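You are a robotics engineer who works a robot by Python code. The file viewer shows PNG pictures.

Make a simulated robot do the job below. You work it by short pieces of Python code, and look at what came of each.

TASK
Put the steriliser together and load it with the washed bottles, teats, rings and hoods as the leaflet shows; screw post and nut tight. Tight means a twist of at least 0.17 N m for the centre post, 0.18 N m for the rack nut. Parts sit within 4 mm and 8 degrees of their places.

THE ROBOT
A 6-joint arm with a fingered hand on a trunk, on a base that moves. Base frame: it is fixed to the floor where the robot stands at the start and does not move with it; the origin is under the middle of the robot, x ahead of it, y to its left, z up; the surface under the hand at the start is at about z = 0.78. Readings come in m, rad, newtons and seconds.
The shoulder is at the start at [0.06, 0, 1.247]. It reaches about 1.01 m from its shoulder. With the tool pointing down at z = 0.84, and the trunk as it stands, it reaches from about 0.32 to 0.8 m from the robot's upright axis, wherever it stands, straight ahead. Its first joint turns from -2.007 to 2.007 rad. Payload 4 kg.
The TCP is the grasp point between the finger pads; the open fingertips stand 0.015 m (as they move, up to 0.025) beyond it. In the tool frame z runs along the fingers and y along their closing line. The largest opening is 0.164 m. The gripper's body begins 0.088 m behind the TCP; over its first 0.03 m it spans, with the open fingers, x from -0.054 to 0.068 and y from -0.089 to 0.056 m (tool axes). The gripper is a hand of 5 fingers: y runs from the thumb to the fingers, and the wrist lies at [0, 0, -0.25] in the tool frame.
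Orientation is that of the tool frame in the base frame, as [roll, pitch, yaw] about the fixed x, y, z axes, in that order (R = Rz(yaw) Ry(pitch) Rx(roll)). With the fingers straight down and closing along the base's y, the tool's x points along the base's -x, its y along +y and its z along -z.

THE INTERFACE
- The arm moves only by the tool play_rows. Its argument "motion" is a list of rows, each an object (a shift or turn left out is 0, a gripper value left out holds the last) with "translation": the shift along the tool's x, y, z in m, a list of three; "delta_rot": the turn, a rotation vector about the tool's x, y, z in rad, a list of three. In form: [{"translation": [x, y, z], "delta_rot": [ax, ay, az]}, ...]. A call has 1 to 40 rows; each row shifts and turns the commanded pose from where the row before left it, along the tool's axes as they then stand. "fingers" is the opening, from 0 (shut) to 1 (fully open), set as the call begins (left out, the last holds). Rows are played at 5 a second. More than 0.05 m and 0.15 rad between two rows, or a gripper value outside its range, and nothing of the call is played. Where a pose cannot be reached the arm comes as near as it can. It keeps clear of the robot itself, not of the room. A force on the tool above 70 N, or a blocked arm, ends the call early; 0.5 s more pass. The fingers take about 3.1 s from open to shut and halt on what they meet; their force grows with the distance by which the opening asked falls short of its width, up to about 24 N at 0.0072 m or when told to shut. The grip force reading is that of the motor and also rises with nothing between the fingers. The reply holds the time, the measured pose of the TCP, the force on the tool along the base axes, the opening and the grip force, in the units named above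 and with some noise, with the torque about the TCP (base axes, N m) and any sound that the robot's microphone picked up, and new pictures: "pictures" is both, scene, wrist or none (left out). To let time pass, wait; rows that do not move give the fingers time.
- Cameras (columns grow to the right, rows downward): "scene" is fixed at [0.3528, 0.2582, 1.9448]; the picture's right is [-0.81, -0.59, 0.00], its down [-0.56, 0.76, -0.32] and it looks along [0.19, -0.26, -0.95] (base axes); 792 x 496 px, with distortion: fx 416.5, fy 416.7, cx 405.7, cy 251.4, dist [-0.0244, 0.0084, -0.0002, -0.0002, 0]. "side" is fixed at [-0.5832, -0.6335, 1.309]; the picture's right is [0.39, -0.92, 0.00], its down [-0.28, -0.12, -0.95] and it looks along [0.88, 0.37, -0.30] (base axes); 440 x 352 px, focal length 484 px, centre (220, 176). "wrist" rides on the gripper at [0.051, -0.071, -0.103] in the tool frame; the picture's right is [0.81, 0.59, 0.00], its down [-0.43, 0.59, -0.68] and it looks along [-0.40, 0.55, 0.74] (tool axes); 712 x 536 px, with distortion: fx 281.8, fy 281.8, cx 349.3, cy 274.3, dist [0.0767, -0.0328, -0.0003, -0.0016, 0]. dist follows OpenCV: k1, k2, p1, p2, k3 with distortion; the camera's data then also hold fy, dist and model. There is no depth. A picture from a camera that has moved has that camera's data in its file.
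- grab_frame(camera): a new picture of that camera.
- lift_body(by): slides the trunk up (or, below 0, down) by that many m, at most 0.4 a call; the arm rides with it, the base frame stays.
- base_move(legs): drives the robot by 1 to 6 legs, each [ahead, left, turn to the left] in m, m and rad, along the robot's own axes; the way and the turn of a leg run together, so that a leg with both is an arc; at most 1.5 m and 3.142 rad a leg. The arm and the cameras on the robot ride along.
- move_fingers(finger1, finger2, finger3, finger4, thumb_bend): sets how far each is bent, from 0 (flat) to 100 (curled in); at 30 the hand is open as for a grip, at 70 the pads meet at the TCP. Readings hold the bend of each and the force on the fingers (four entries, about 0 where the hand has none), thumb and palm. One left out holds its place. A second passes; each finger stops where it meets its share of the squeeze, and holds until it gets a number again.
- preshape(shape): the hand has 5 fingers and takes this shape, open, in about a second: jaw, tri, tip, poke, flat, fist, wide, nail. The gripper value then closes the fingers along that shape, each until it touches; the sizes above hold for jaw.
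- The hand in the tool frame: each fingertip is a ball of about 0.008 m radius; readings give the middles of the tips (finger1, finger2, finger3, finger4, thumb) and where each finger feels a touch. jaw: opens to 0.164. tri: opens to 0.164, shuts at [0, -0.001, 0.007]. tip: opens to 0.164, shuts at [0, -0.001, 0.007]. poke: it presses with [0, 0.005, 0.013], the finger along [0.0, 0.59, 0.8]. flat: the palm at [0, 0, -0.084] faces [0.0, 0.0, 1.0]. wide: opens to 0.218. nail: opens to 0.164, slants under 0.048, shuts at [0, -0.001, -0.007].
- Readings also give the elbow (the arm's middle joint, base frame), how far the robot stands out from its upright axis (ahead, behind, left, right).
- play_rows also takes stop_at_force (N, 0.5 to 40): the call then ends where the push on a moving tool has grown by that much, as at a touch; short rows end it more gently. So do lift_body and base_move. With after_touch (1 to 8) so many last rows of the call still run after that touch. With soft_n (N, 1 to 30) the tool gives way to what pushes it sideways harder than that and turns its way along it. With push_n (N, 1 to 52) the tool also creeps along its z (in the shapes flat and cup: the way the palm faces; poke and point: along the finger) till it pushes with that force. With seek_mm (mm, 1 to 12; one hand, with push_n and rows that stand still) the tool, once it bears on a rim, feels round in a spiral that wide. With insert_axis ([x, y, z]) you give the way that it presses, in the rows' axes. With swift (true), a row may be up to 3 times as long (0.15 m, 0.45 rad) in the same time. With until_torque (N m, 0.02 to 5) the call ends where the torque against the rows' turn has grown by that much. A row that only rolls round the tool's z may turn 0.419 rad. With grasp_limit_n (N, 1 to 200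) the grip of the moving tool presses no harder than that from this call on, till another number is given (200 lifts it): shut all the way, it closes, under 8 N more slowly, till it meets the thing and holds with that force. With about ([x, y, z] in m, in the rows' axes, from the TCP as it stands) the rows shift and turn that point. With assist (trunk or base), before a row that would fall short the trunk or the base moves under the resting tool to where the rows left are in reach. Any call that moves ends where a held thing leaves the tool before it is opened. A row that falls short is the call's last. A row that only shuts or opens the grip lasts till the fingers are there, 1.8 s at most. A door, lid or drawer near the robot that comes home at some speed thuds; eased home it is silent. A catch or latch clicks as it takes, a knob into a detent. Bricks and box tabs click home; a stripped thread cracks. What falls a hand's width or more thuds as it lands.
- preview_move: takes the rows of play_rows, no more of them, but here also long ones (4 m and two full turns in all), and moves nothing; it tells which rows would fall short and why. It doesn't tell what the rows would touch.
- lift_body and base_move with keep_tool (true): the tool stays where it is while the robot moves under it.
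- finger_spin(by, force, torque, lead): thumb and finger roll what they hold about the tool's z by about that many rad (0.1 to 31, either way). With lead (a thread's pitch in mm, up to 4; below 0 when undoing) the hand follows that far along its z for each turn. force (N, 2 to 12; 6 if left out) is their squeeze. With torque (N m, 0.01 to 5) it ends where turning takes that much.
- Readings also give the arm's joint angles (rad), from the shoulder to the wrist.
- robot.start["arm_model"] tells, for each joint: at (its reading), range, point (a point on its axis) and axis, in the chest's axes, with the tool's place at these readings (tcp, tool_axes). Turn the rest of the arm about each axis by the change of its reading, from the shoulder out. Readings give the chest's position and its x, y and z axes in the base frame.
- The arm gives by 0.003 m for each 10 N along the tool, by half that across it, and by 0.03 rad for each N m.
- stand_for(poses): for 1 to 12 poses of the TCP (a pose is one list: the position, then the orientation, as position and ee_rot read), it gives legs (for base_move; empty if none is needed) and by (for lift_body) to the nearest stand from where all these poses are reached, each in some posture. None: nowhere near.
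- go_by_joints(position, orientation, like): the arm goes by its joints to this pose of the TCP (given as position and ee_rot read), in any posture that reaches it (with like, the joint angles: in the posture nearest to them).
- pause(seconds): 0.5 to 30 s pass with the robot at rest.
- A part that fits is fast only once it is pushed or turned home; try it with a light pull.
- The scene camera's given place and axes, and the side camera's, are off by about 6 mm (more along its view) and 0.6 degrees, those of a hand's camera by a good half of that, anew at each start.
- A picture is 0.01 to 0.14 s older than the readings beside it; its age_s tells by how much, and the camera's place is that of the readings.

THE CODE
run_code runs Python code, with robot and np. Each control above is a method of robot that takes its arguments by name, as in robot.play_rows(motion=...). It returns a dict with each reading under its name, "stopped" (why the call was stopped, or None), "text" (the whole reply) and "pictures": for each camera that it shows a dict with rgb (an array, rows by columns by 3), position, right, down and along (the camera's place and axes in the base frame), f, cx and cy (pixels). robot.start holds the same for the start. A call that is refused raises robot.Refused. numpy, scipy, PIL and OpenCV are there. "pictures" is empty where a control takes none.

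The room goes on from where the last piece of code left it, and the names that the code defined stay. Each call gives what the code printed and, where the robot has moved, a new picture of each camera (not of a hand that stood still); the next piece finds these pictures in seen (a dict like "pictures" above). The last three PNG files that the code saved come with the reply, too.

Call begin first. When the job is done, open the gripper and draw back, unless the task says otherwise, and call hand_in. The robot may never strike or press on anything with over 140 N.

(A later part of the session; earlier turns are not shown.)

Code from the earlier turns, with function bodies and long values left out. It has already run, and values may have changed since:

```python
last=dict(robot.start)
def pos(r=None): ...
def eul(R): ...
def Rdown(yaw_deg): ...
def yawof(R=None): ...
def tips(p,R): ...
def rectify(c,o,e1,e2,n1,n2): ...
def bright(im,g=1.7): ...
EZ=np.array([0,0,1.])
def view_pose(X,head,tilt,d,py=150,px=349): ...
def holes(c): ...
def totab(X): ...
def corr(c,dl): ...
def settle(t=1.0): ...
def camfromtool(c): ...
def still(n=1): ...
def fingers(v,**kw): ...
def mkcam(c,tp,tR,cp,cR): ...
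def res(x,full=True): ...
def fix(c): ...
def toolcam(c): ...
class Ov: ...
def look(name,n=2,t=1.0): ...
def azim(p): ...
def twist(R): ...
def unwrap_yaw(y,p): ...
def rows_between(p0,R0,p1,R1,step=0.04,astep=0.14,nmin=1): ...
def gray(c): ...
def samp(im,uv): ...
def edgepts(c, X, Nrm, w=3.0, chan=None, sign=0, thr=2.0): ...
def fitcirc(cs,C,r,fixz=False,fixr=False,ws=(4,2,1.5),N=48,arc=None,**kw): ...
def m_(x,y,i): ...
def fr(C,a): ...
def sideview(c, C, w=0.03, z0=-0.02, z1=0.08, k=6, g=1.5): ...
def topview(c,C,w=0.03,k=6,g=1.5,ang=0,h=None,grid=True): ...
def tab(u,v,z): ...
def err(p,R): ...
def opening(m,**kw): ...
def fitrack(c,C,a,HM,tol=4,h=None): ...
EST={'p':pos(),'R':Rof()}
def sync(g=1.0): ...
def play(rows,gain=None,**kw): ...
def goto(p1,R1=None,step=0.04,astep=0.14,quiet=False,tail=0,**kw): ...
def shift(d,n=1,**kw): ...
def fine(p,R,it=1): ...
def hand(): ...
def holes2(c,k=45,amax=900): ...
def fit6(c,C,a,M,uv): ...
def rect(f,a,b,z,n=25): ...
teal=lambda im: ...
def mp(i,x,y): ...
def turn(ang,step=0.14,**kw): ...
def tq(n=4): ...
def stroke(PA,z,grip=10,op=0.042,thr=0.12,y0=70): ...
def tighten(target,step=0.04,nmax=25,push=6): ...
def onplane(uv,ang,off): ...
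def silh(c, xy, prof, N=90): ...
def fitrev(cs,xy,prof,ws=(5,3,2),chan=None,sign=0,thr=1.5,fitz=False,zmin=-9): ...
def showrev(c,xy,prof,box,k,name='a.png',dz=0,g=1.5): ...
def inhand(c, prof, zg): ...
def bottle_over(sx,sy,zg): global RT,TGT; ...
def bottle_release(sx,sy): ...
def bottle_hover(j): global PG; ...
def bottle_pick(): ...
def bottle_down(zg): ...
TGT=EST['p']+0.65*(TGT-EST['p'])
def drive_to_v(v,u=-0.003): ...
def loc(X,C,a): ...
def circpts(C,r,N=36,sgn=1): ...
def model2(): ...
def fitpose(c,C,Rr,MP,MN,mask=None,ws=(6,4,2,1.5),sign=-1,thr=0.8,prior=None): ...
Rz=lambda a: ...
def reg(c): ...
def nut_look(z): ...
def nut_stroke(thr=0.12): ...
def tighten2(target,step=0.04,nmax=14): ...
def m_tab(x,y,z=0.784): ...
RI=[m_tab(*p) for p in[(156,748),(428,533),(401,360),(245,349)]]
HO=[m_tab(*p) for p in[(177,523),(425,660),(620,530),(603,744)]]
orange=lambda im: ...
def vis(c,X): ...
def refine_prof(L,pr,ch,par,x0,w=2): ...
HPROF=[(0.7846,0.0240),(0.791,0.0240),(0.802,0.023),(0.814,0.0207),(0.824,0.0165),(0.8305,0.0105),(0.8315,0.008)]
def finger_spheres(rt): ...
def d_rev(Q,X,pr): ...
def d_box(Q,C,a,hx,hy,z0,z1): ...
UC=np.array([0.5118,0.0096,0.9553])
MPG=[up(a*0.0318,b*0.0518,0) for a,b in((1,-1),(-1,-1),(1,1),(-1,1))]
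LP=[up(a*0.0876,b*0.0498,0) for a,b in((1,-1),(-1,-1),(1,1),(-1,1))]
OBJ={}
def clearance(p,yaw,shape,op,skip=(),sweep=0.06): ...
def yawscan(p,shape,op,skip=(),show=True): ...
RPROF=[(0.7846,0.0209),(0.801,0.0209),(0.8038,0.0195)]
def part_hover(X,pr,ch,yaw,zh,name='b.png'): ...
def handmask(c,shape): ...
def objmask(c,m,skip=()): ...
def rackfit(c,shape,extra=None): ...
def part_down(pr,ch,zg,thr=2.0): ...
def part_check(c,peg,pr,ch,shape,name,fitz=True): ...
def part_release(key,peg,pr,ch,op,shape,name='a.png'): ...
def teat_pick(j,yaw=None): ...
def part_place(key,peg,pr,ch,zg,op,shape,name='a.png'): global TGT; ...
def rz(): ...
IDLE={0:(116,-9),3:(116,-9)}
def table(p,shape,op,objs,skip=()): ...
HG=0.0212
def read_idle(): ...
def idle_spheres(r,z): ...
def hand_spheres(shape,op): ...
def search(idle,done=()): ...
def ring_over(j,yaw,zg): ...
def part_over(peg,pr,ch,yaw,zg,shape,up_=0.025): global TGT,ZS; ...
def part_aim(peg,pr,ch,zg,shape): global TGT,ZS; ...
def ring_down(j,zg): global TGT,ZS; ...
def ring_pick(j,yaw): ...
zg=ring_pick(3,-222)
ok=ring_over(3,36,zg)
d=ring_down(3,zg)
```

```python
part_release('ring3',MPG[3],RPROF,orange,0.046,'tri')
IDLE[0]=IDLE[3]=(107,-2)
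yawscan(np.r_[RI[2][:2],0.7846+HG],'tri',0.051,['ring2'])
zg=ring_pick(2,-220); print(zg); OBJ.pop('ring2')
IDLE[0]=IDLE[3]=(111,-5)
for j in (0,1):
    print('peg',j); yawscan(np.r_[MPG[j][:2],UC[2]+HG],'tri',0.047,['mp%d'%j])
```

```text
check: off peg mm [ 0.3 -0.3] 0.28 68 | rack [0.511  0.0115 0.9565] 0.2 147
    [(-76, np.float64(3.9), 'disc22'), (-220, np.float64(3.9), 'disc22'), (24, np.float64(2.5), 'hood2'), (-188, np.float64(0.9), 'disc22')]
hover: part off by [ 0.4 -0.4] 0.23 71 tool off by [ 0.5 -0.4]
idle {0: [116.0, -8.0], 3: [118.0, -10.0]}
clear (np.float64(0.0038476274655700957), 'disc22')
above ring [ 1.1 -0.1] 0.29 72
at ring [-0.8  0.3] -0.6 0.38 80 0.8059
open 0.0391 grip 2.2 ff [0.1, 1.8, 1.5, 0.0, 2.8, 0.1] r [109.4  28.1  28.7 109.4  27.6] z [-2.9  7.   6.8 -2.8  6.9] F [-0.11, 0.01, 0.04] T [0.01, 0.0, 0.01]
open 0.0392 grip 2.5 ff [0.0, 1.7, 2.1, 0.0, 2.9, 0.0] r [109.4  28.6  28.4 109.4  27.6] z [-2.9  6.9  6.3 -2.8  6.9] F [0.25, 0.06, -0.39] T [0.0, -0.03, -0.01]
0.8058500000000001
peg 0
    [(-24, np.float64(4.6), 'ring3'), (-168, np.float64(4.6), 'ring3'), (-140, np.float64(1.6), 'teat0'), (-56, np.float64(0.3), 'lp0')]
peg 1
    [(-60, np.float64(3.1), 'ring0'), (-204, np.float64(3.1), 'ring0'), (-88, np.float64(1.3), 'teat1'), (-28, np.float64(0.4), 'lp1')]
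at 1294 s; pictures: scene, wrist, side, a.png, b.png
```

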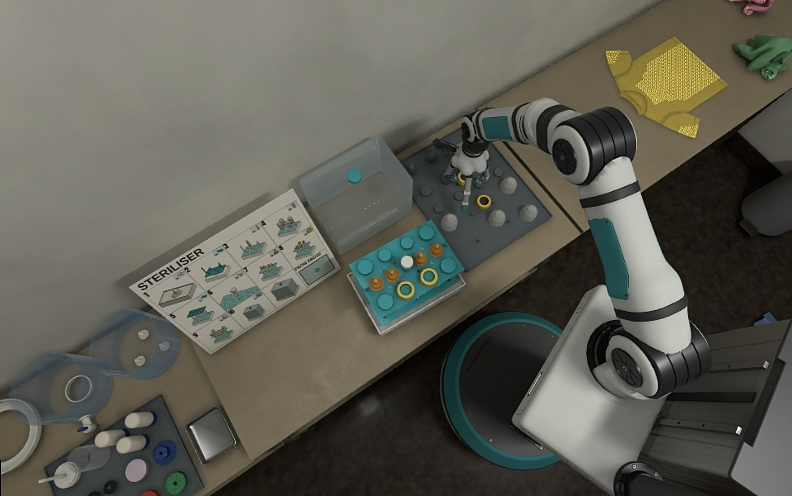

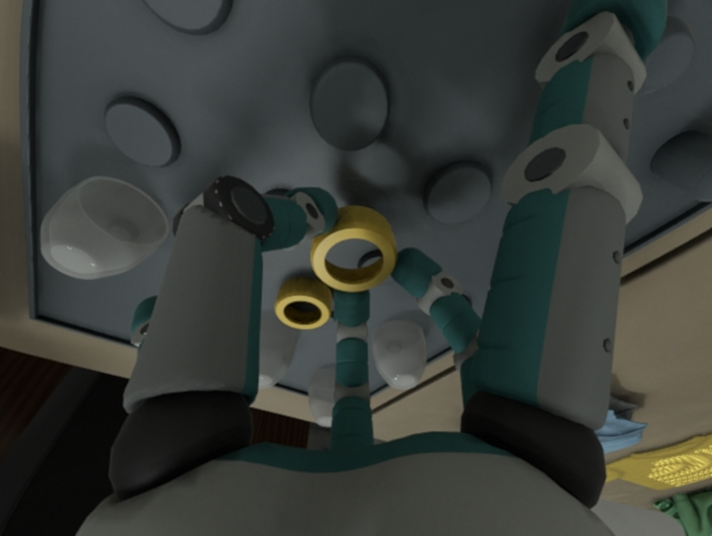

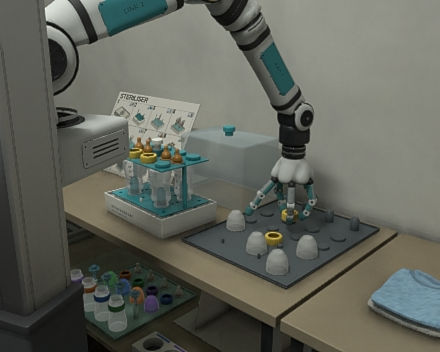

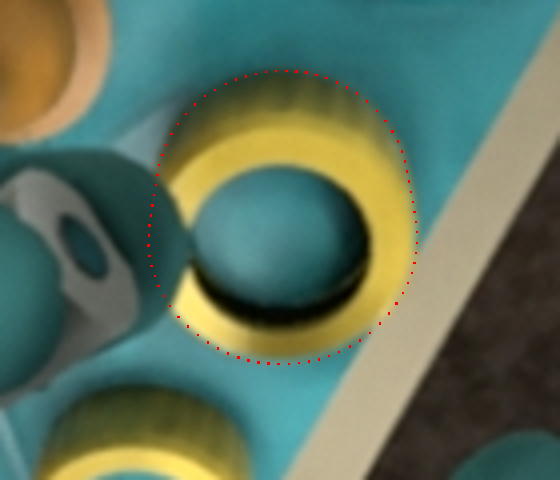

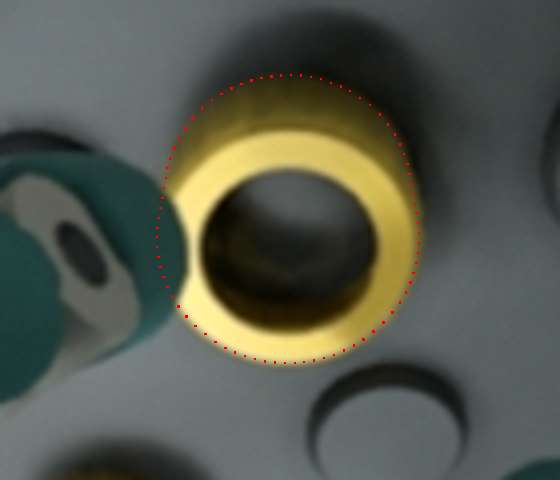

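```python
for a,b in((0,1),(1,0)):
    for idle in((111,-5),(107,-2)):
        IDLE[0]=IDLE[3]=idle
        OBJ['tmp']=(np.r_[MPG[a][:2],UC[2]],RPROF)
        p=np.r_[MPG[b][:2],UC[2]+HG]; mid=azim(p)-90
        ys=np.arange(np.ceil((mid-164)/2)*2,mid+164,2); r=[clearance(p,y,'tri',0.046,['mp%d'%b]) for y in ys]; d=np.array([q[0] for q in r])
        i=np.argsort(-d)[:6]; print('first',a,'then',b,idle,[(int(ys[k]),round(d[k]*1000,1),r[k][1]) for k in i])
        OBJ.pop('tmp')
```

```text
first 0 then 1 (111, -5) [(-86, np.float64(2.4), 'ring0'), (-88, np.float64(1.4), 'teat1'), (-232, np.float64(1.1), 'lid'), (-172, np.float64(0.7), 'lp1'), (-28, np.float64(0.7), 'lp1'), (-230, np.float64(0.4), 'lid')]
first 0 then 1 (107, -2) [(-86, np.float64(2.0), 'ring0'), (-232, np.float64(0.9), 'teat0'), (-88, np.float64(0.9), 'teat0'), (-230, np.float64(0.4), 'lid'), (-170, np.float64(-0.0), 'nut'), (-26, np.float64(-0.0), 'nut')]
first 1 then 0 (111, -5) [(-140, np.float64(1.6), 'teat0'), (-142, np.float64(1.0), 'ring3'), (-200, np.float64(0.7), 'lp0'), (-56, np.float64(0.7), 'lp0'), (-54, np.float64(-0.0), 'ring0'), (-198, np.float64(-0.0), 'ring0')]
first 1 then 0 (107, -2) [(-140, np.float64(1.6), 'teat0'), (-142, np.float64(0.3), 'ring3'), (-138, np.float64(-0.1), 'teat0'), (6, np.float64(-0.1), 'teat0'), (4, np.float64(-0.1), 'lid'), (-108, np.float64(-0.2), 'teat0')]
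at 1294 s; pictures: none, as the robot has not moved
```

```python
IDLE[0]=IDLE[3]=(111,-5)
def lidclear(p,yaw,shape,op):
    S_=hand_spheres(shape,op); Q=np.array(p)+S_[:,:3]@Rdown(yaw).T
    return round(float((d_box(Q,tab(0.745,0.16,0),-23,0.09,0.13,0.78,0.985)-S_[:,3]).min())*1000,1)
for j,y in((0,-168),(0,-24),(1,-86)): print(j,y,lidclear(np.r_[MPG[j][:2],UC[2]+HG],y,'tri',0.047))
ok=ring_over(0,-168,zg); print(ok,TGT,ZS)
```

```text
0 -168 45.3
0 -24 4.8
1 -86 60.5
open 0.039 grip 2.9 ff [0.0, 2.0, 1.7, 0.0, 2.7, 0.0] r [109.4  28.9  28.7 106.8  27.6] z [-2.9  5.7  6.3 -1.8  6.9] F [-0.1, -0.18, -0.25] T [-0.01, -0.04, 0.03]
in hand [-0.3 -1.3] 0.49 70
rack [0.5126 0.0092 0.9552] 66.6 0.27 123
d [0.9 1.6]
open 0.0393 grip 2.1 ff [0.0, 1.3, 1.3, 0.0, 2.1, 0.0] r [113.8  29.   28.7 112.   27.6] z [-6.3  6.3  6.3 -4.7  6.9] F [-0.17, -0.08, -0.01] T [0.0, 0.02, 0.01]
{0: [114.0, -6.0], 3: [112.0, -5.0]} [(-172, np.float64(0.4), 'ring0'), (-168, np.float64(5.7), 'ring3'), (-164, np.float64(-0.2), 'ring3')]
True [0.5729 0.0196] 0.9769732386822025
at 1306 s; pictures: scene, wrist, side, a.png
```

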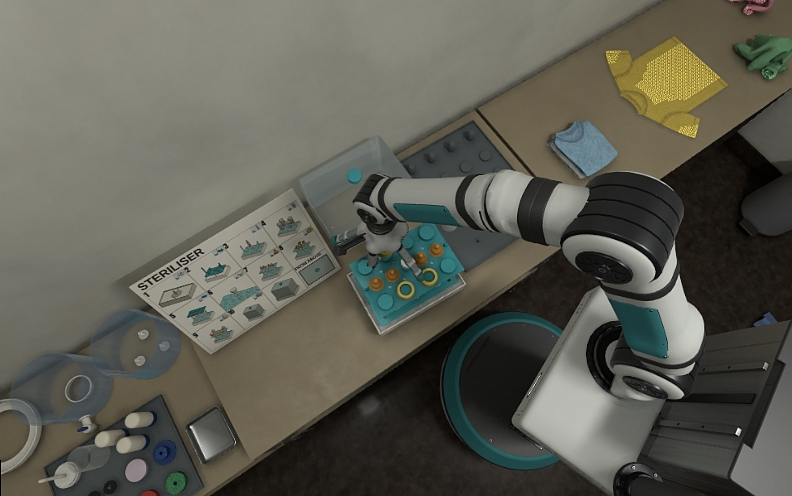

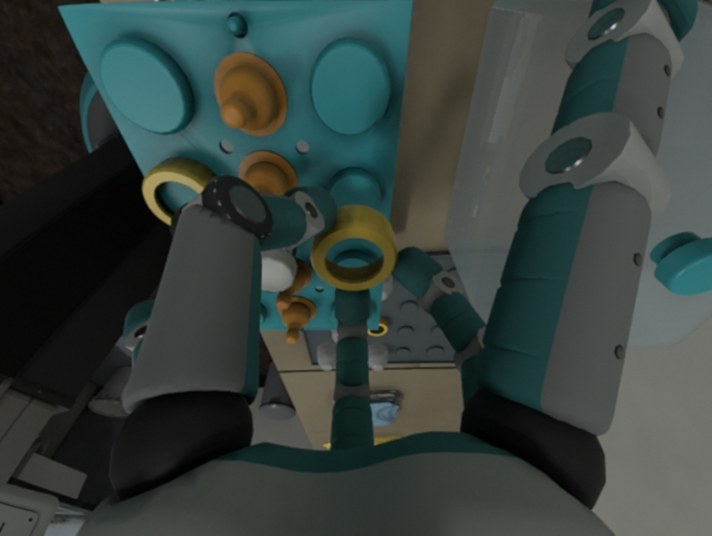

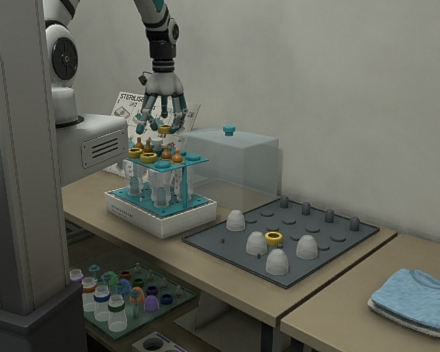

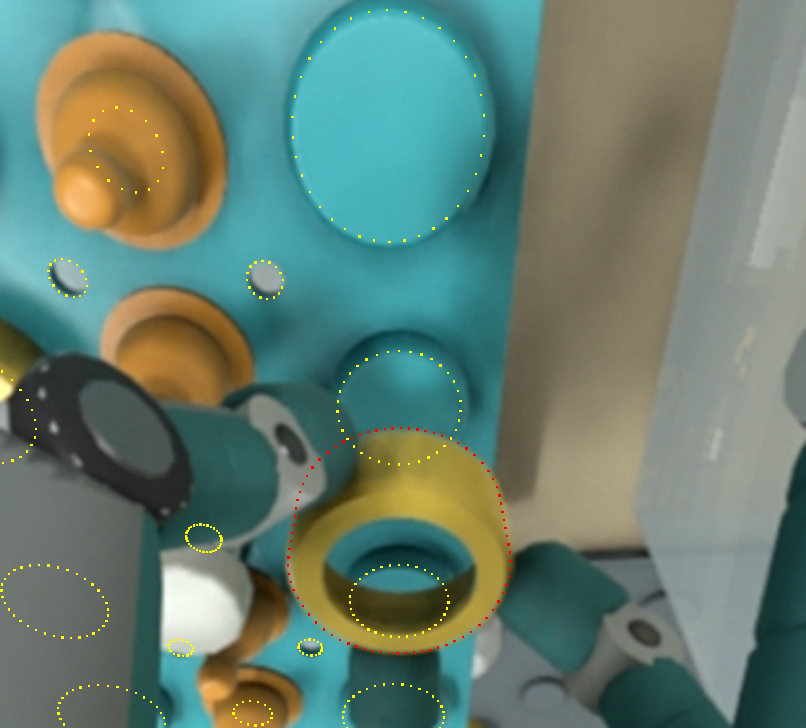

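```python
d=ring_down(0,zg); print(d,last['stopped'])
assert np.linalg.norm(d)<0.003 and abs(pos()[2]-ZS)<0.002
part_release('ring2',MPG[0],RPROF,orange,0.047,'tri')
```

```text
open 0.0399 grip 1.5 ff [0.0, 1.5, 1.2, 0.0, 2.2, 0.1] r [112.2  28.7  29.3 112.   27.6] z [-5.7  6.   6.5 -4.7  6.9] F [0.12, 0.23, -0.26] T [-0.04, -0.01, 0.01]
in hand [-0.4 -1.2] 0.25 70
rack [0.5113 0.0111 0.9553] 66.38 0.36 77
d [-0.5 -0.6]
open 0.0404 grip 2.1 ff [0.1, 1.3, 0.7, 0.0, 1.8, 0.0] r [111.9  28.6  28.4 112.   27.6] z [-5.2  6.5  6.3 -4.7  6.9] F [0.07, -0.41, -0.37] T [0.01, 0.01, -0.02]
z vs plan mm 1.3
check: off peg mm [ 0.2 -0.2] 0.3 69 | rack [0.5116 0.01   0.9572] 0.65 87
[ 0.0002 -0.0002] None
check: off peg mm [0.7 0.2] 0.25 68 | rack [0.5111 0.01   0.9551] 0.42 132
at 1318 s; pictures: scene, wrist, side, b.png, a.png
```

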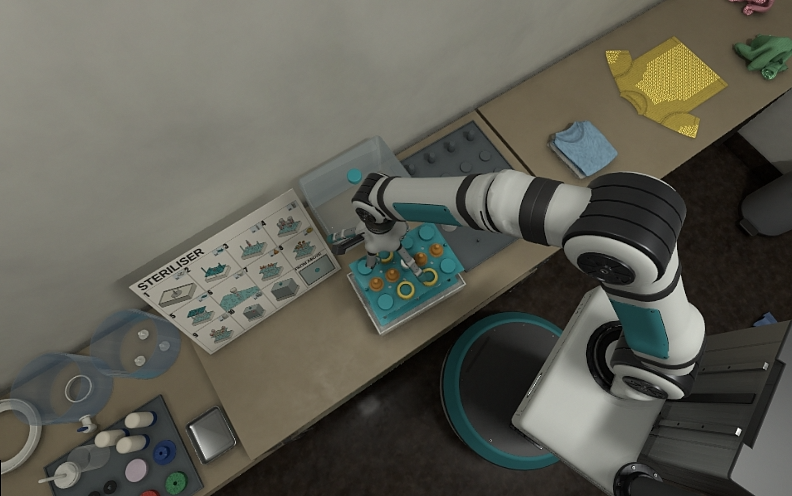

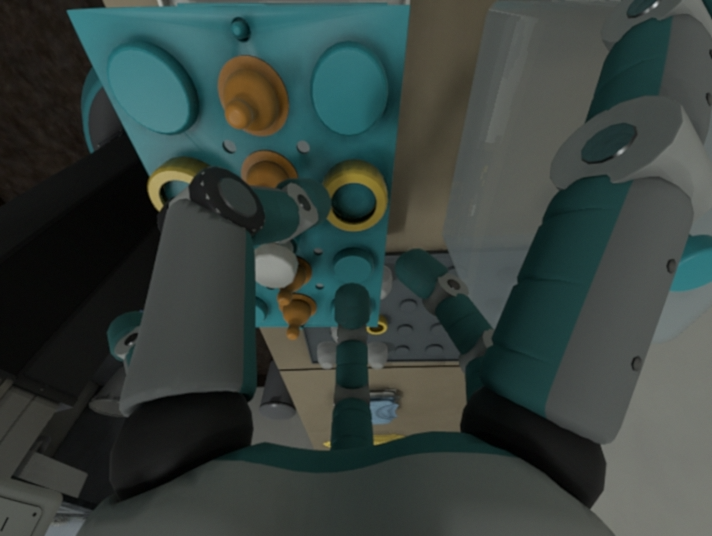

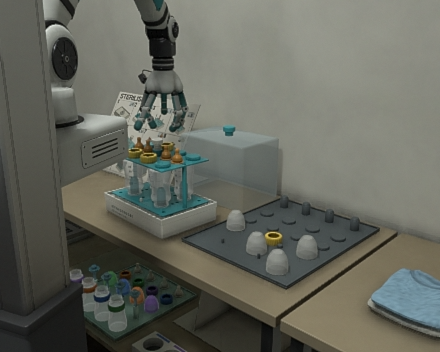

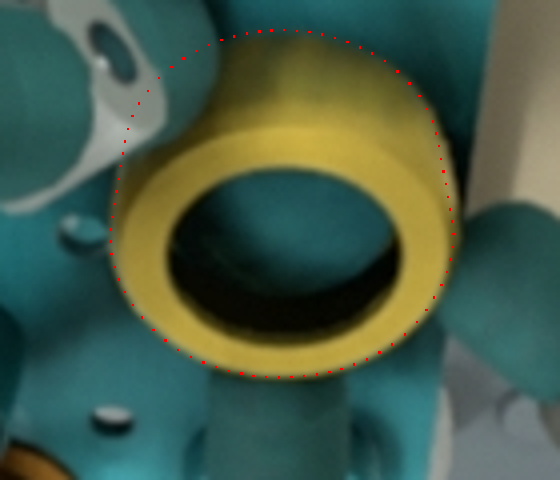

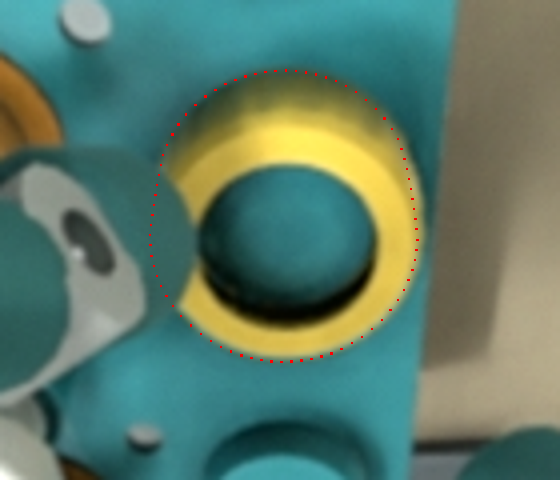

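```python
IDLE[0]=IDLE[3]=(107,-2)
p=np.r_[RI[1][:2],0.7846+HG]
print([(y,round(clearance(p,y,'tri',0.051,['ring1'])[0]*1000,1),clearance(p,y,'tri',0.051,['ring1'])[1]) for y in list(range(-230,-214,2))+list(range(-84,-64,2))+list(range(-162,-148,2))])
```

```text
[(-230, np.float64(-1.4), 'hood1'), (-228, np.float64(0.3), 'hood1'), (-226, np.float64(1.9), 'hood1'), (-224, np.float64(3.6), 'hood1'), (-222, np.float64(5.2), 'hood1'), (-220, np.float64(5.5), 'stub1'), (-218, np.float64(4.6), 'stub1'), (-216, np.float64(3.7), 'stub1'), (-84, np.float64(-9.2), 'hood2'), (-82, np.float64(-8.5), 'hood2'), (-80, np.float64(-7.9), 'hood2'), (-78, np.float64(-4.7), 'hood2'), (-76, np.float64(-1.4), 'hood2'), (-74, np.float64(1.9), 'hood2'), (-72, np.float64(3.7), 'stub1'), (-70, np.float64(2.8), 'stub1'), (-68, np.float64(2.0), 'stub1'), (-66, np.float64(1.2), 'stub1'), (-162, np.float64(0.8), 'stub1'), (-160, np.float64(1.6), 'stub1'), (-158, np.float64(2.4), 'stub1'), (-156, np.float64(3.2), 'stub1'), (-154, np.float64(4.1), 'stub1'), (-152, np.float64(1.6), 'hood3'), (-150, np.float64(-1.5), 'hood3')]
at 1318 s; pictures: none, as the robot has not moved
```

```python
zg=ring_pick(1,-220.5); print(zg); OBJ.pop('ring1')
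ok=ring_over(1,-86,zg); print(ok,TGT,ZS)
p=np.r_[TGT,UC[2]+HG]
print([(y,round(clearance(p,y,'tri',0.046,['mp1'])[0]*1000,1),clearance(p,y,'tri',0.046,['mp1'])[1]) for y in range(-90,-81,1)])
```

```text
hover: part off by [-0.   0.6] 0.25 70 tool off by [-0.1 -0. ]
idle {0: [119.0, -12.0], 3: [119.0, -10.0]}
clear (np.float64(0.0059376155766915715), 'stub1')
above ring [0.1 0.7] 0.27 71
at ring [-0.1  0.1] -0.9 0.26 80 0.8057
open 0.0375 grip 2.8 ff [0.0, 2.1, 1.9, 0.0, 3.2, 0.0] r [108.   27.8  28.  108.1  27.6] z [-3.4  6.9  7.5 -3.3  6.8] F [0.12, 0.03, -0.07] T [0.01, 0.02, 0.0]
open 0.0374 grip 2.3 ff [0.1, 2.4, 1.9, 0.1, 3.2, 0.0] r [108.   27.9  28.1 108.1  27.6] z [-3.4  6.7  7.6 -3.3  6.8] F [0.24, 0.1, 0.08] T [0.01, 0.03, -0.04]
0.8057500000000001
open 0.0365 grip 0.0 ff [0.0, 3.2, 3.7, 0.0, 5.1, 0.1] r [106.8  28.   27.6 108.1  27.8] z [-2.8  7.1  7.1 -3.3  7.1] F [-0.22, 0.26, -0.12] T [-0.01, 0.03, -0.02]
in hand [-1.   0.4] 0.28 70
rack [0.5122 0.0086 0.9538] 66.41 0.19 64
d [0.9 0.3]
open 0.0361 grip 0.0 ff [0.0, 3.0, 3.2, 0.0, 4.6, 0.0] r [106.8  28.   27.6 108.1  27.8] z [-2.8  7.1  7.1 -3.3  7.1] F [0.21, 0.01, -0.18] T [0.01, -0.02, 0.01]
{0: [107.0, -3.0], 3: [108.0, -3.0]} [(-90, np.float64(-2.3), 'teat0'), (-86, np.float64(2.7), 'teat0'), (-82, np.float64(-2.1), 'ring0')]
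True [ 0.5477 -0.0403] 0.9759680321922579
[(-90, np.float64(-2.3), 'teat0'), (-89, np.float64(-1.1), 'teat0'), (-88, np.float64(0.1), 'teat0'), (-87, np.float64(1.4), 'teat0'), (-86, np.float64(2.7), 'teat0'), (-85, np.float64(1.8), 'ring0'), (-84, np.float64(0.3), 'ring0'), (-83, np.float64(-1.0), 'ring0'), (-82, np.float64(-2.1), 'ring0')]
at 1354 s; pictures: scene, wrist, side, b.png, a.png
```

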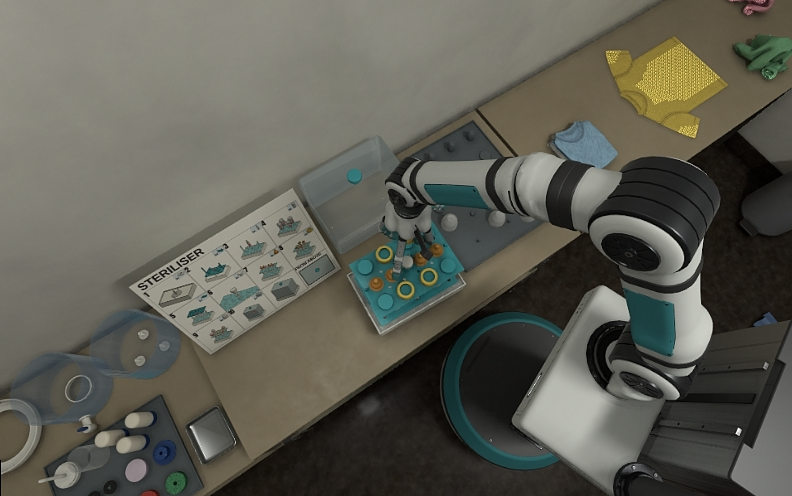

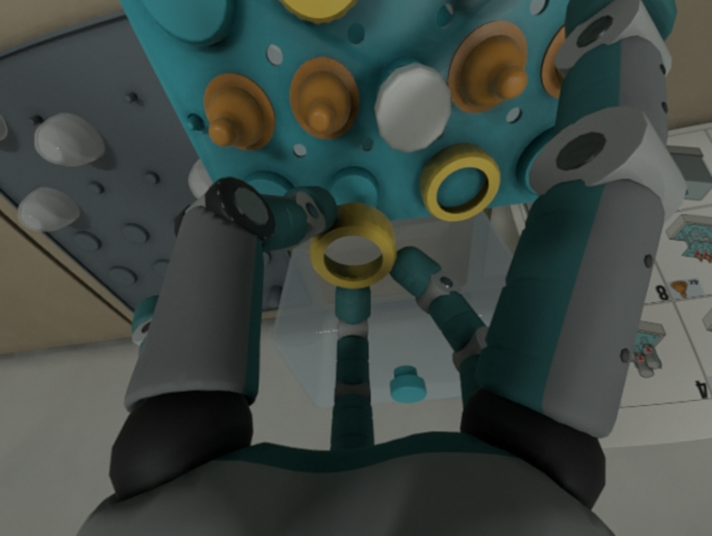

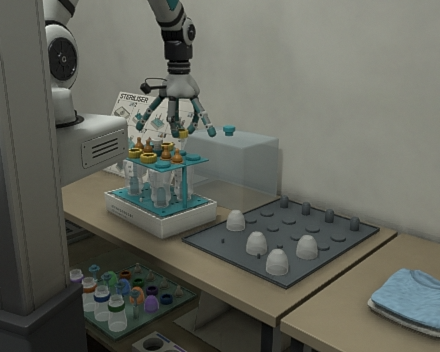

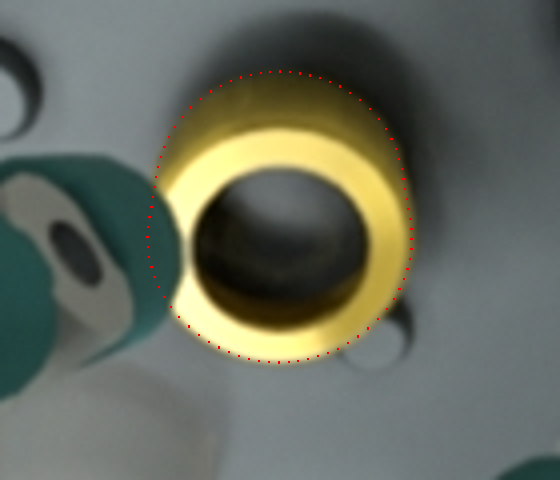

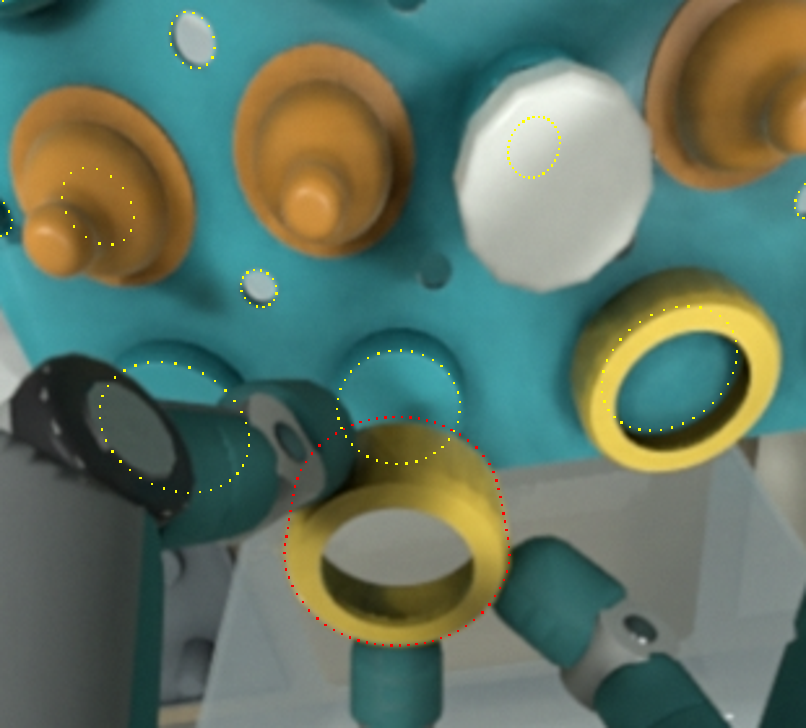

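```python
print(yawof())
d=ring_down(1,zg); print(d,last['stopped'],yawof())
```

```text
-86.09242322279735
open 0.0367 grip 0.1 ff [0.0, 2.8, 3.3, 0.0, 4.7, 0.0] r [106.8  28.   27.5 108.1  27.8] z [-2.8  7.1  6.5 -3.3  7.1] F [0.08, 0.05, -0.2] T [-0.01, 0.03, -0.02]
in hand [-0.7  0.6] 0.42 70
rack [0.5126 0.0081 0.9534] 65.99 0.21 31
d [-0.1 -2.2]
t 1360.7 p [ 0.5473 -0.0403  0.9762] yaw -86.1 z [ 0.004 -0.001 -1.   ] F [-0.5, 0.2, 0.8] T [-0.02, 0.03, 0.0] open 0.0369 ff [0.0, 2.8, 3.7, 0.0, 5.3, 0.0] q [0.007, 0.574, 0.0, 1.902, 0.002, 0.66, -0.077] STOP: stopped in row 8: the force on the tool changed by as much as was asked; the commanded pose now lies on the row's line, as far along as the tool got
open 0.0356 grip 0.1 ff [0.1, 3.2, 3.8, 0.1, 4.9, 0.0] r [106.8  28.7  27.5 108.1  27.8] z [-2.8  6.9  6.5 -3.3  7.1] F [0.34, 0.07, 1.65] T [-0.04, -0.04, 0.0]
z vs plan mm 0.0
check: off peg mm [ 0.9 -1.2] 0.5 68 | rack [0.511  0.01   0.9542] 0.19 25
[ 0.0009 -0.0012] None -86.09201153331882
at 1361 s; pictures: scene, wrist, side, a.png, b.png
```

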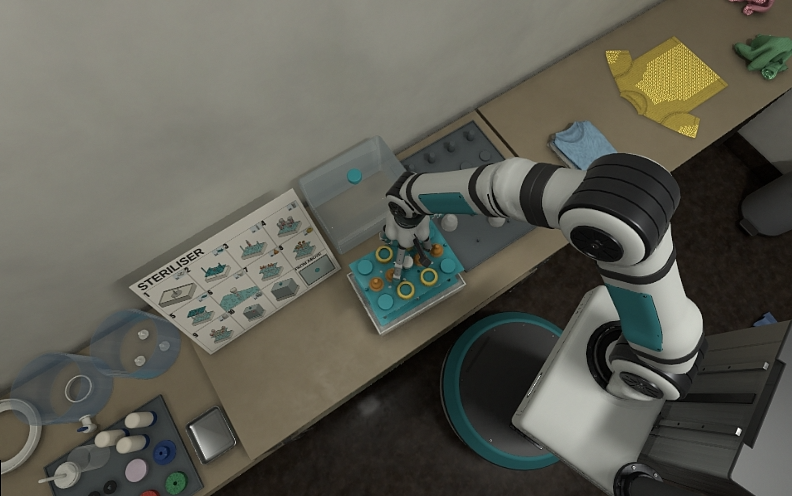

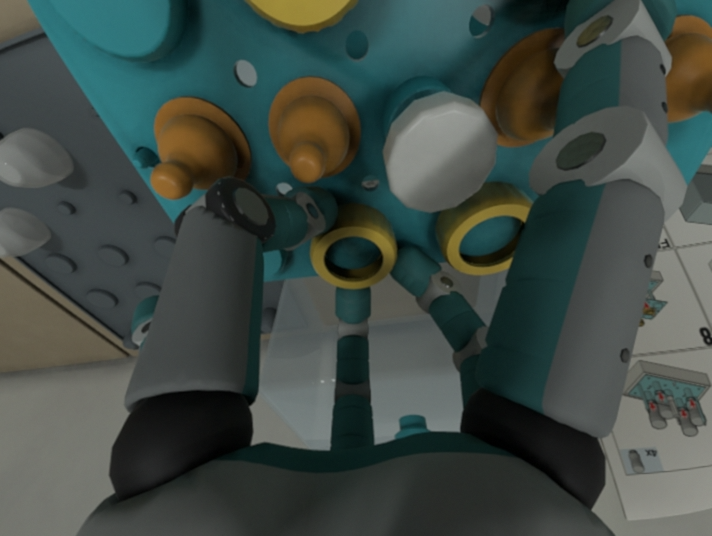

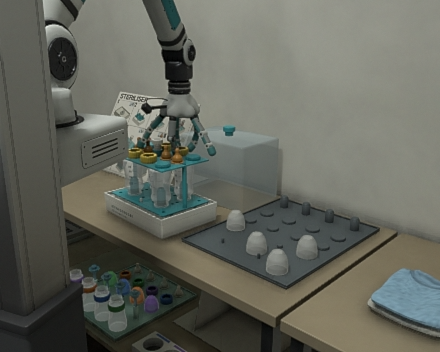

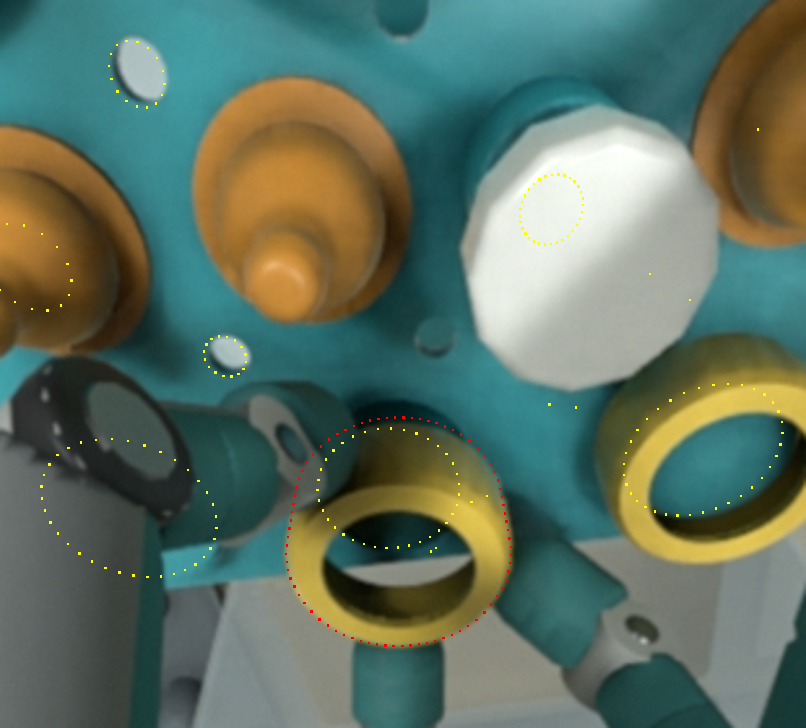

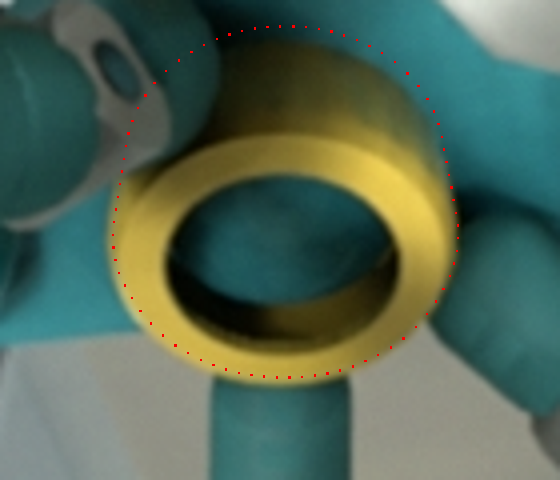

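```python
part_release('ring1',MPG[1],RPROF,orange,0.0455,'tri')
goto(np.r_[EST['p'][:2],1.09],quiet=True)
print({k:(np.round(v[0],4).tolist(),v[1]) for k,v in OBJ.items() if k[:2] in('lp','ho','mp','nu','ro','st','pi')})
```

```text
check: off peg mm [ 0.8 -0.7] 0.26 66 | rack [0.5123 0.0099 0.9559] 0.23 47
{'hood0': ([0.5141, -0.2176, 0.7846], [(0.7846, 0.024), (0.791, 0.024), (0.802, 0.023), (0.814, 0.0207), (0.824, 0.0165), (0.8305, 0.0105), (0.8315, 0.008)]), 'mp0': ([0.572, 0.0182, 0.9553], [(0, 0.017), (0.0076, 0.0155)]), 'lp0': ([0.5923, 0.0701, 0.9553], [(0, 0.02), (0.0076, 0.0185)]), 'hood1': ([0.4076, -0.3117, 0.7846], [(0.7846, 0.024), (0.791, 0.024), (0.802, 0.023), (0.814, 0.0207), (0.824, 0.0165), (0.8305, 0.0105), (0.8315, 0.008)]), 'mp1': ([0.5467, -0.0402, 0.9553], [(0, 0.017), (0.0076, 0.0155)]), 'lp1': ([0.5226, -0.0906, 0.9553], [(0, 0.02), (0.0076, 0.0185)]), 'hood2': ([0.4361, -0.4252, 0.7846], [(0.7846, 0.024), (0.791, 0.024), (0.802, 0.023), (0.814, 0.0207), (0.824, 0.0165), (0.8305, 0.0105), (0.8315, 0.008)]), 'mp2': ([0.4769, 0.0594, 0.9553], [(0, 0.017), (0.0076, 0.0155)]), 'lp2': ([0.501, 0.1098, 0.9553], [(0, 0.02), (0.0076, 0.0185)]), 'hood3': ([0.3391, -0.3825, 0.7846], [(0.7846, 0.024), (0.791, 0.024), (0.802, 0.023), (0.814, 0.0207), (0.824, 0.0165), (0.8305, 0.0105), (0.8315, 0.008)]), 'mp3': ([0.4516, 0.001, 0.9553], [(0, 0.017), (0.0076, 0.0155)]), 'lp3': ([0.4313, -0.0509, 0.9553], [(0, 0.02), (0.0076, 0.0185)]), 'nut': ([0.5118, 0.0096, 0.9553], [(0, 0.013), (0.017, 0.013), (0.0171, 0.009), (0.031, 0.009), (0.0311, 0.015), (0.045, 0.015)]), 'rod0': ([0.556, 0.1114, 0.9553], [(0, 0.003), (0.01, 0.003)]), 'rod1': ([0.4676, -0.0922, 0.9553], [(0, 0.003), (0.01, 0.003)]), 'stub0': ([0.4754, -0.2866, 0.784], [(0, 0.007), (0.008, 0.007)]),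 'stub1': ([0.4485, -0.3577, 0.784], [(0, 0.007), (0.008, 0.007)]), 'pin0': ([0.3757, -0.3296, 0.784], [(0, 0.0035), (0.013, 0.0035)]), 'pin1': ([0.4154, -0.2215, 0.784], [(0, 0.0035), (0.013, 0.0035)])}
at 1367 s; pictures: scene, wrist, side, a.png
```

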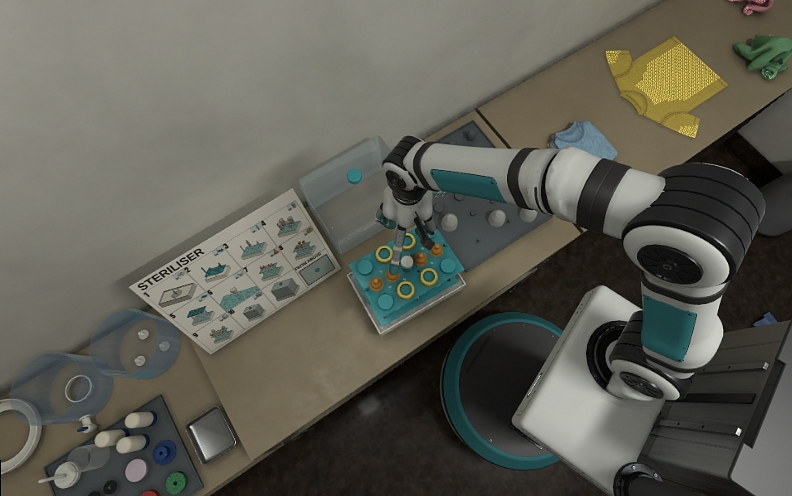

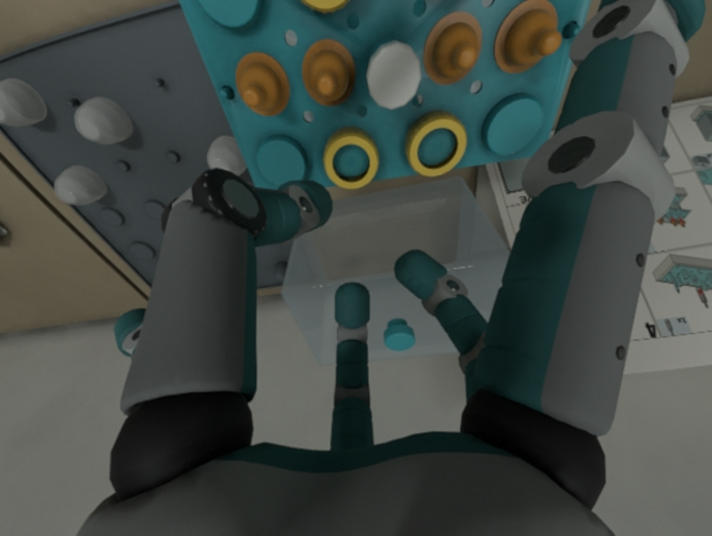

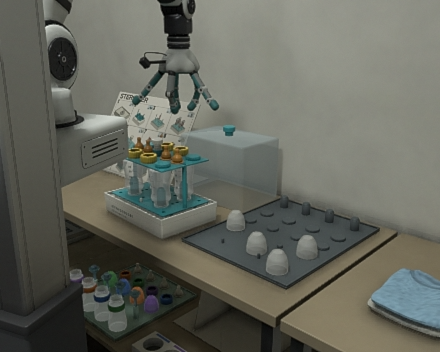

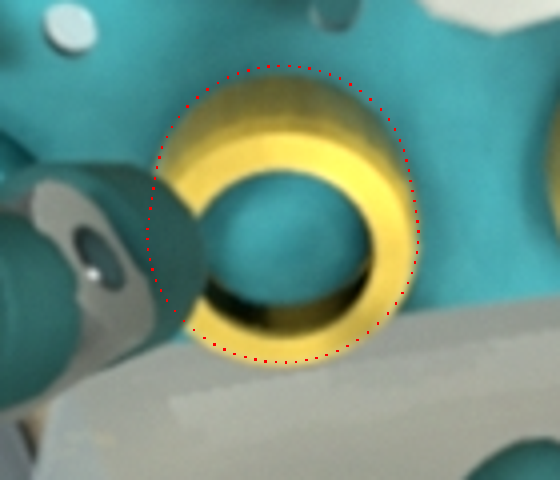

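```python
IDLE[0]=IDLE[3]=(109,-3)
for shape in('jaw','tri'):
  for HH in(0.026,0.030):
    print('==',shape,HH)
    for j in range(4):
        print('hood',j,end=''); yawscan(np.r_[HO[j][:2],0.7846+HH],shape,0.058,['hood%d'%j])
    for j in range(4):
        print('peg',j,end=''); yawscan(np.r_[LP[j][:2],UC[2]+HH],shape,0.053,['lp%d'%j])
```

```text
== jaw 0.026
hood 0    [(-100, np.float64(9.3), 'disc20'), (-28, np.float64(9.3), 'disc20'), (-244, np.float64(9.3), 'disc20'), (44, np.float64(9.3), 'disc20')]
hood 1    [(-96, np.float64(11.4), 'pin0'), (-168, np.float64(11.4), 'pin0'), (-24, np.float64(11.4), 'pin0'), (-240, np.float64(11.4), 'pin0')]
hood 2    [(-120, np.float64(13.6), 'disc23'), (-192, np.float64(13.6), 'disc23'), (-48, np.float64(13.6), 'disc23'), (-264, np.float64(13.6), 'disc23')]
hood 3    [(-108, np.float64(27.5), 'hood1'), (-180, np.float64(27.5), 'hood1'), (-36, np.float64(27.5), 'hood1'), (-252, np.float64(27.5), 'hood1')]
peg 0    [(-60, np.float64(3.3), 'ring2'), (-132, np.float64(3.3), 'ring2'), (12, np.float64(3.3), 'ring2'), (-204, np.float64(3.3), 'ring2')]
peg 1    [(-96, np.float64(2.8), 'teat3'), (-168, np.float64(2.8), 'teat3'), (-24, np.float64(2.8), 'teat3'), (-240, np.float64(2.8), 'teat3')]
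peg 2    [(-60, np.float64(2.5), 'teat2'), (-132, np.float64(2.5), 'teat2'), (12, np.float64(2.5), 'teat2'), (-204, np.float64(2.5), 'teat2')]
peg 3    [(-96, np.float64(2.2), 'teat3'), (-24, np.float64(2.2), 'teat3'), (-168, np.float64(2.2), 'teat3'), (48, np.float64(2.2), 'teat3')]
== jaw 0.03
hood 0    [(-96, np.float64(11.2), 'disc20'), (-24, np.float64(11.2), 'disc20'), (-240, np.float64(11.2), 'disc20'), (48, np.float64(11.2), 'disc20')]
hood 1    [(-96, np.float64(13.1), 'pin0'), (-168, np.float64(13.1), 'pin0'), (-24, np.float64(13.1), 'pin0'), (-240, np.float64(13.1), 'pin0')]
hood 2    [(-120, np.float64(16.1), 'disc23'), (-192, np.float64(16.1), 'disc23'), (-48, np.float64(16.1), 'disc23'), (-264, np.float64(16.1), 'disc23')]
hood 3    [(-108, np.float64(28.6), 'hood1'), (-180, np.float64(28.6), 'hood1'), (-36, np.float64(28.6), 'hood1'), (-252, np.float64(28.6), 'hood1')]
peg 0    [(-60, np.float64(4.7), 'ring2'), (-132, np.float64(4.7), 'ring2'), (12, np.float64(4.7), 'ring2'), (-204, np.float64(4.7), 'ring2')]
peg 1    [(-96, np.float64(3.3), 'teat3'), (-168, np.float64(3.3), 'teat3'), (-24, np.float64(3.3), 'teat3'), (-240, np.float64(3.3), 'teat3')]
peg 2    [(-56, np.float64(3.7), 'ring0'), (-128, np.float64(3.7), 'ring0'), (16, np.float64(3.7), 'ring0'), (-200, np.float64(3.7), 'ring0')]
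peg 3    [(-96, np.float64(3.6), 'teat3'), (-24, np.float64(3.6), 'teat3'), (-168, np.float64(3.6), 'teat3'), (48, np.float64(3.6), 'teat3')]
== tri 0.026
hood 0    [(-24, np.float64(12.0), 'base'), (-8, np.float64(13.1), 'pin1'), (48, np.float64(6.4), 'lid'), (-72, np.float64(4.3), 'base')]
hood 1    [(-140, np.float64(13.8), 'hood3'), (-20, np.float64(14.5), 'disc22'), (0, np.float64(20.4), 'hood3'), (-240, np.float64(11.4), 'pin0')]
hood 2    [(-120, np.float64(13.6), 'disc23'), (-212, np.float64(12.0), 'pin0'), (-16, np.float64(16.0), 'disc3'), (-260, np.float64(14.3), 'hood1')]
hood 3    [(-116, np.float64(33.5), 'hood1'), (-176, np.float64(13.8), 'hood1'), (-196, np.float64(17.3), 'stub1'), (-36, np.float64(25.9), 'hood2')]
peg 0    [(-60, np.float64(6.9), 'ring2'), (-80, np.float64(5.8), 'ring1'), (64, np.float64(5.8), 'ring1'), (-200, np.float64(4.6), 'ring2')]
peg 1    [(-168, np.float64(6.6), 'ring1'), (-148, np.float64(6.2), 'teat1'), (-28, np.float64(4.4), 'ring1'), (52, np.float64(5.0), 'teat3')]
peg 2    [(12, np.float64(5.1), 'teat0'), (-112, np.float64(4.6), 'teat0'), (32, np.float64(4.6), 'teat0'), (-204, np.float64(4.5), 'ring0')]
peg 3    [(-116, np.float64(6.4), 'teat1'), (-240, np.float64(5.2), 'teat1'), (-20, np.float64(4.3), 'ring3'), (-100, np.float64(3.6), 'teat1')]
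== tri 0.03
hood 0    [(-20, np.float64(14.1), 'pin1'), (-8, np.float64(15.4), 'base'), (-68, np.float64(5.8), 'base'), (48, np.float64(6.4), 'lid')]
hood 1    [(-140, np.float64(15.2), 'hood3'), (-172, np.float64(11.8), 'pin0'), (-240, np.float64(13.1), 'pin0'), (-4, np.float64(21.7), 'disc22')]
hood 2    [(-120, np.float64(16.1), 'disc23'), (-212, np.float64(15.3), 'pin0'), (-16, np.float64(19.0), 'hood3'), (-264, np.float64(16.1), 'disc23')]
hood 3    [(-116, np.float64(34.7), 'hood1'), (-180, np.float64(17.3), 'stub1'), (-196, np.float64(19.0), 'hood2'), (-36, np.float64(26.8), 'hood2')]
peg 0    [(-60, np.float64(8.0), 'ring2'), (-80, np.float64(7.7), 'teat0'), (64, np.float64(7.7), 'teat0'), (80, np.float64(6.8), 'teat0')]
peg 1    [(-148, np.float64(8.0), 'teat1'), (-168, np.float64(7.8), 'ring1'), (52, np.float64(6.5), 'teat3'), (-28, np.float64(5.7), 'ring1')]
peg 2    [(-108, np.float64(6.6), 'ring3'), (12, np.float64(6.6), 'teat0'), (36, np.float64(6.6), 'ring3'), (-204, np.float64(5.7), 'ring0')]
peg 3    [(-116, np.float64(7.9), 'teat1'), (-240, np.float64(6.9), 'teat1'), (-100, np.float64(5.5), 'teat1'), (-20, np.float64(5.6), 'ring3')]
at 1367 s; pictures: none, as the robot has not moved
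```

```python
HH=0.027
import itertools
def hsearch(shape):
    res=[]
    tp={}
    for j in range(4):
        T=[]
        for idle in((111,-5),(104,0)):
            IDLE[0]=IDLE[3]=idle
            T.append(table(LP[j]+EZ*HH,shape,0.053,{'H%d'%i:(LP[i],HPROF) for i in range(4)},['H%d'%j,'lp%d'%j]))
        tp[j]=T
    for perm in itertools.permutations(range(4)):
        pl=[]
        for i,j in enumerate(perm):
            d=np.min([np.min([b]+[o_['H%d'%q] for q in perm[:i]],0) for ys,b,bn,o_ in tp[j]],0); k=np.argmax(d); pl.append((j,int(tp[j][0][0][k]),round(float(d[k])*1000,1),tp[j][0][2][k]))
        res.append((min(q[2] for q in pl),round(sum(q[2] for q in pl),1),pl))
    for r_ in sorted(res,reverse=True)[:6]: print(r_)
    return tp
tp=hsearch('tri')
for j in range(4):
    d=np.min([np.min([b]+[o_[q] for q in o_],0) for ys,b,bn,o_ in tp[j]],0); ys=tp[j][0][0]
    print(j,'with all other hoods',[(int(ys[k]),round(d[k]*1000,1)) for k in np.argsort(-d)[:10]])
```

```text
(5.6, 25.5, [(2, 12, 5.6, 'teat0'), (1, -168, 6.9, 'ring1'), (3, -116, 6.7, 'teat1'), (0, -62, 6.3, 'teat0')])
(5.6, 25.5, [(2, 12, 5.6, 'teat0'), (1, -168, 6.9, 'ring1'), (0, -62, 6.3, 'teat0'), (3, -116, 6.7, 'teat1')])
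(5.6, 25.5, [(2, 12, 5.6, 'teat0'), (0, -62, 6.3, 'teat0'), (1, -168, 6.9, 'ring1'), (3, -116, 6.7, 'teat1')])
(5.6, 25.5, [(1, -168, 6.9, 'ring1'), (3, -116, 6.7, 'teat1'), (2, 12, 5.6, 'teat0'), (0, -62, 6.3, 'teat0')])
(5.6, 25.5, [(1, -168, 6.9, 'ring1'), (2, 12, 5.6, 'teat0'), (3, -116, 6.7, 'teat1'), (0, -62, 6.3, 'teat0')])
(5.6, 25.5, [(1, -168, 6.9, 'ring1'), (2, 12, 5.6, 'teat0'), (0, -62, 6.3, 'teat0'), (3, -116, 6.7, 'teat1')])
0 with all other hoods [(-62, np.float64(6.3)), (-80, np.float64(5.8)), (64, np.float64(5.8)), (66, np.float64(5.5)), (-78, np.float64(5.5)), (80, np.float64(5.4)), (-64, np.float64(5.4)), (82, np.float64(5.2)), (-76, np.float64(4.8)), (68, np.float64(4.8))]
1 with all other hoods [(-148, np.float64(6.7)), (-164, np.float64(5.8)), (-150, np.float64(5.8)), (52, np.float64(5.4)), (54, np.float64(5.1)), (-162, np.float64(5.1)), (-152, np.float64(5.1)), (64, np.float64(5.1)), (-146, np.float64(4.9)), (-166, np.float64(4.8))]
2 with all other hoods [(34, np.float64(5.4)), (-110, np.float64(5.4)), (32, np.float64(5.1)), (-112, np.float64(5.1)), (14, np.float64(4.6)), (30, np.float64(4.1)), (-114, np.float64(4.1)), (-130, np.float64(3.9)), (16, np.float64(3.7)), (-128, np.float64(3.7))]
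3 with all other hoods [(-116, np.float64(6.7)), (-114, np.float64(5.7)), (-112, np.float64(4.8)), (-242, np.float64(4.8)), (-110, np.float64(4.1)), (-100, np.float64(4.1)), (-244, np.float64(4.1)), (-118, np.float64(4.0)), (-98, np.float64(3.7)), (-108, np.float64(3.7))]
at 1367 s; pictures: none, as the robot has not moved
```

```python
red=lambda im: im[...,0]
goto(np.r_[EST['p'][:2],1.09],quiet=True); opening(0.059,grasp_limit_n=200)
ok,tgt=part_hover(HO[3],HPROF,None,-116,0.885); print(ok,tgt); hand()
```

```text
hover: part off by [-0.8 -0. ] 0.26 78 tool off by [-0.4  0.9]
True [ 0.3389 -0.3829]
open 0.0585 grip 0.0 ff [0.1, 0.0, 0.0, 0.0, 0.1, 0.0] r [115.6  37.7  37.1 116.9  37. ] z [-7.9  5.7  5.7 -9.5  7.8] F [0.21, -0.06, -0.42] T [-0.02, 0.02, 0.02]
at 1375 s; pictures: scene, wrist, side, b.png
```

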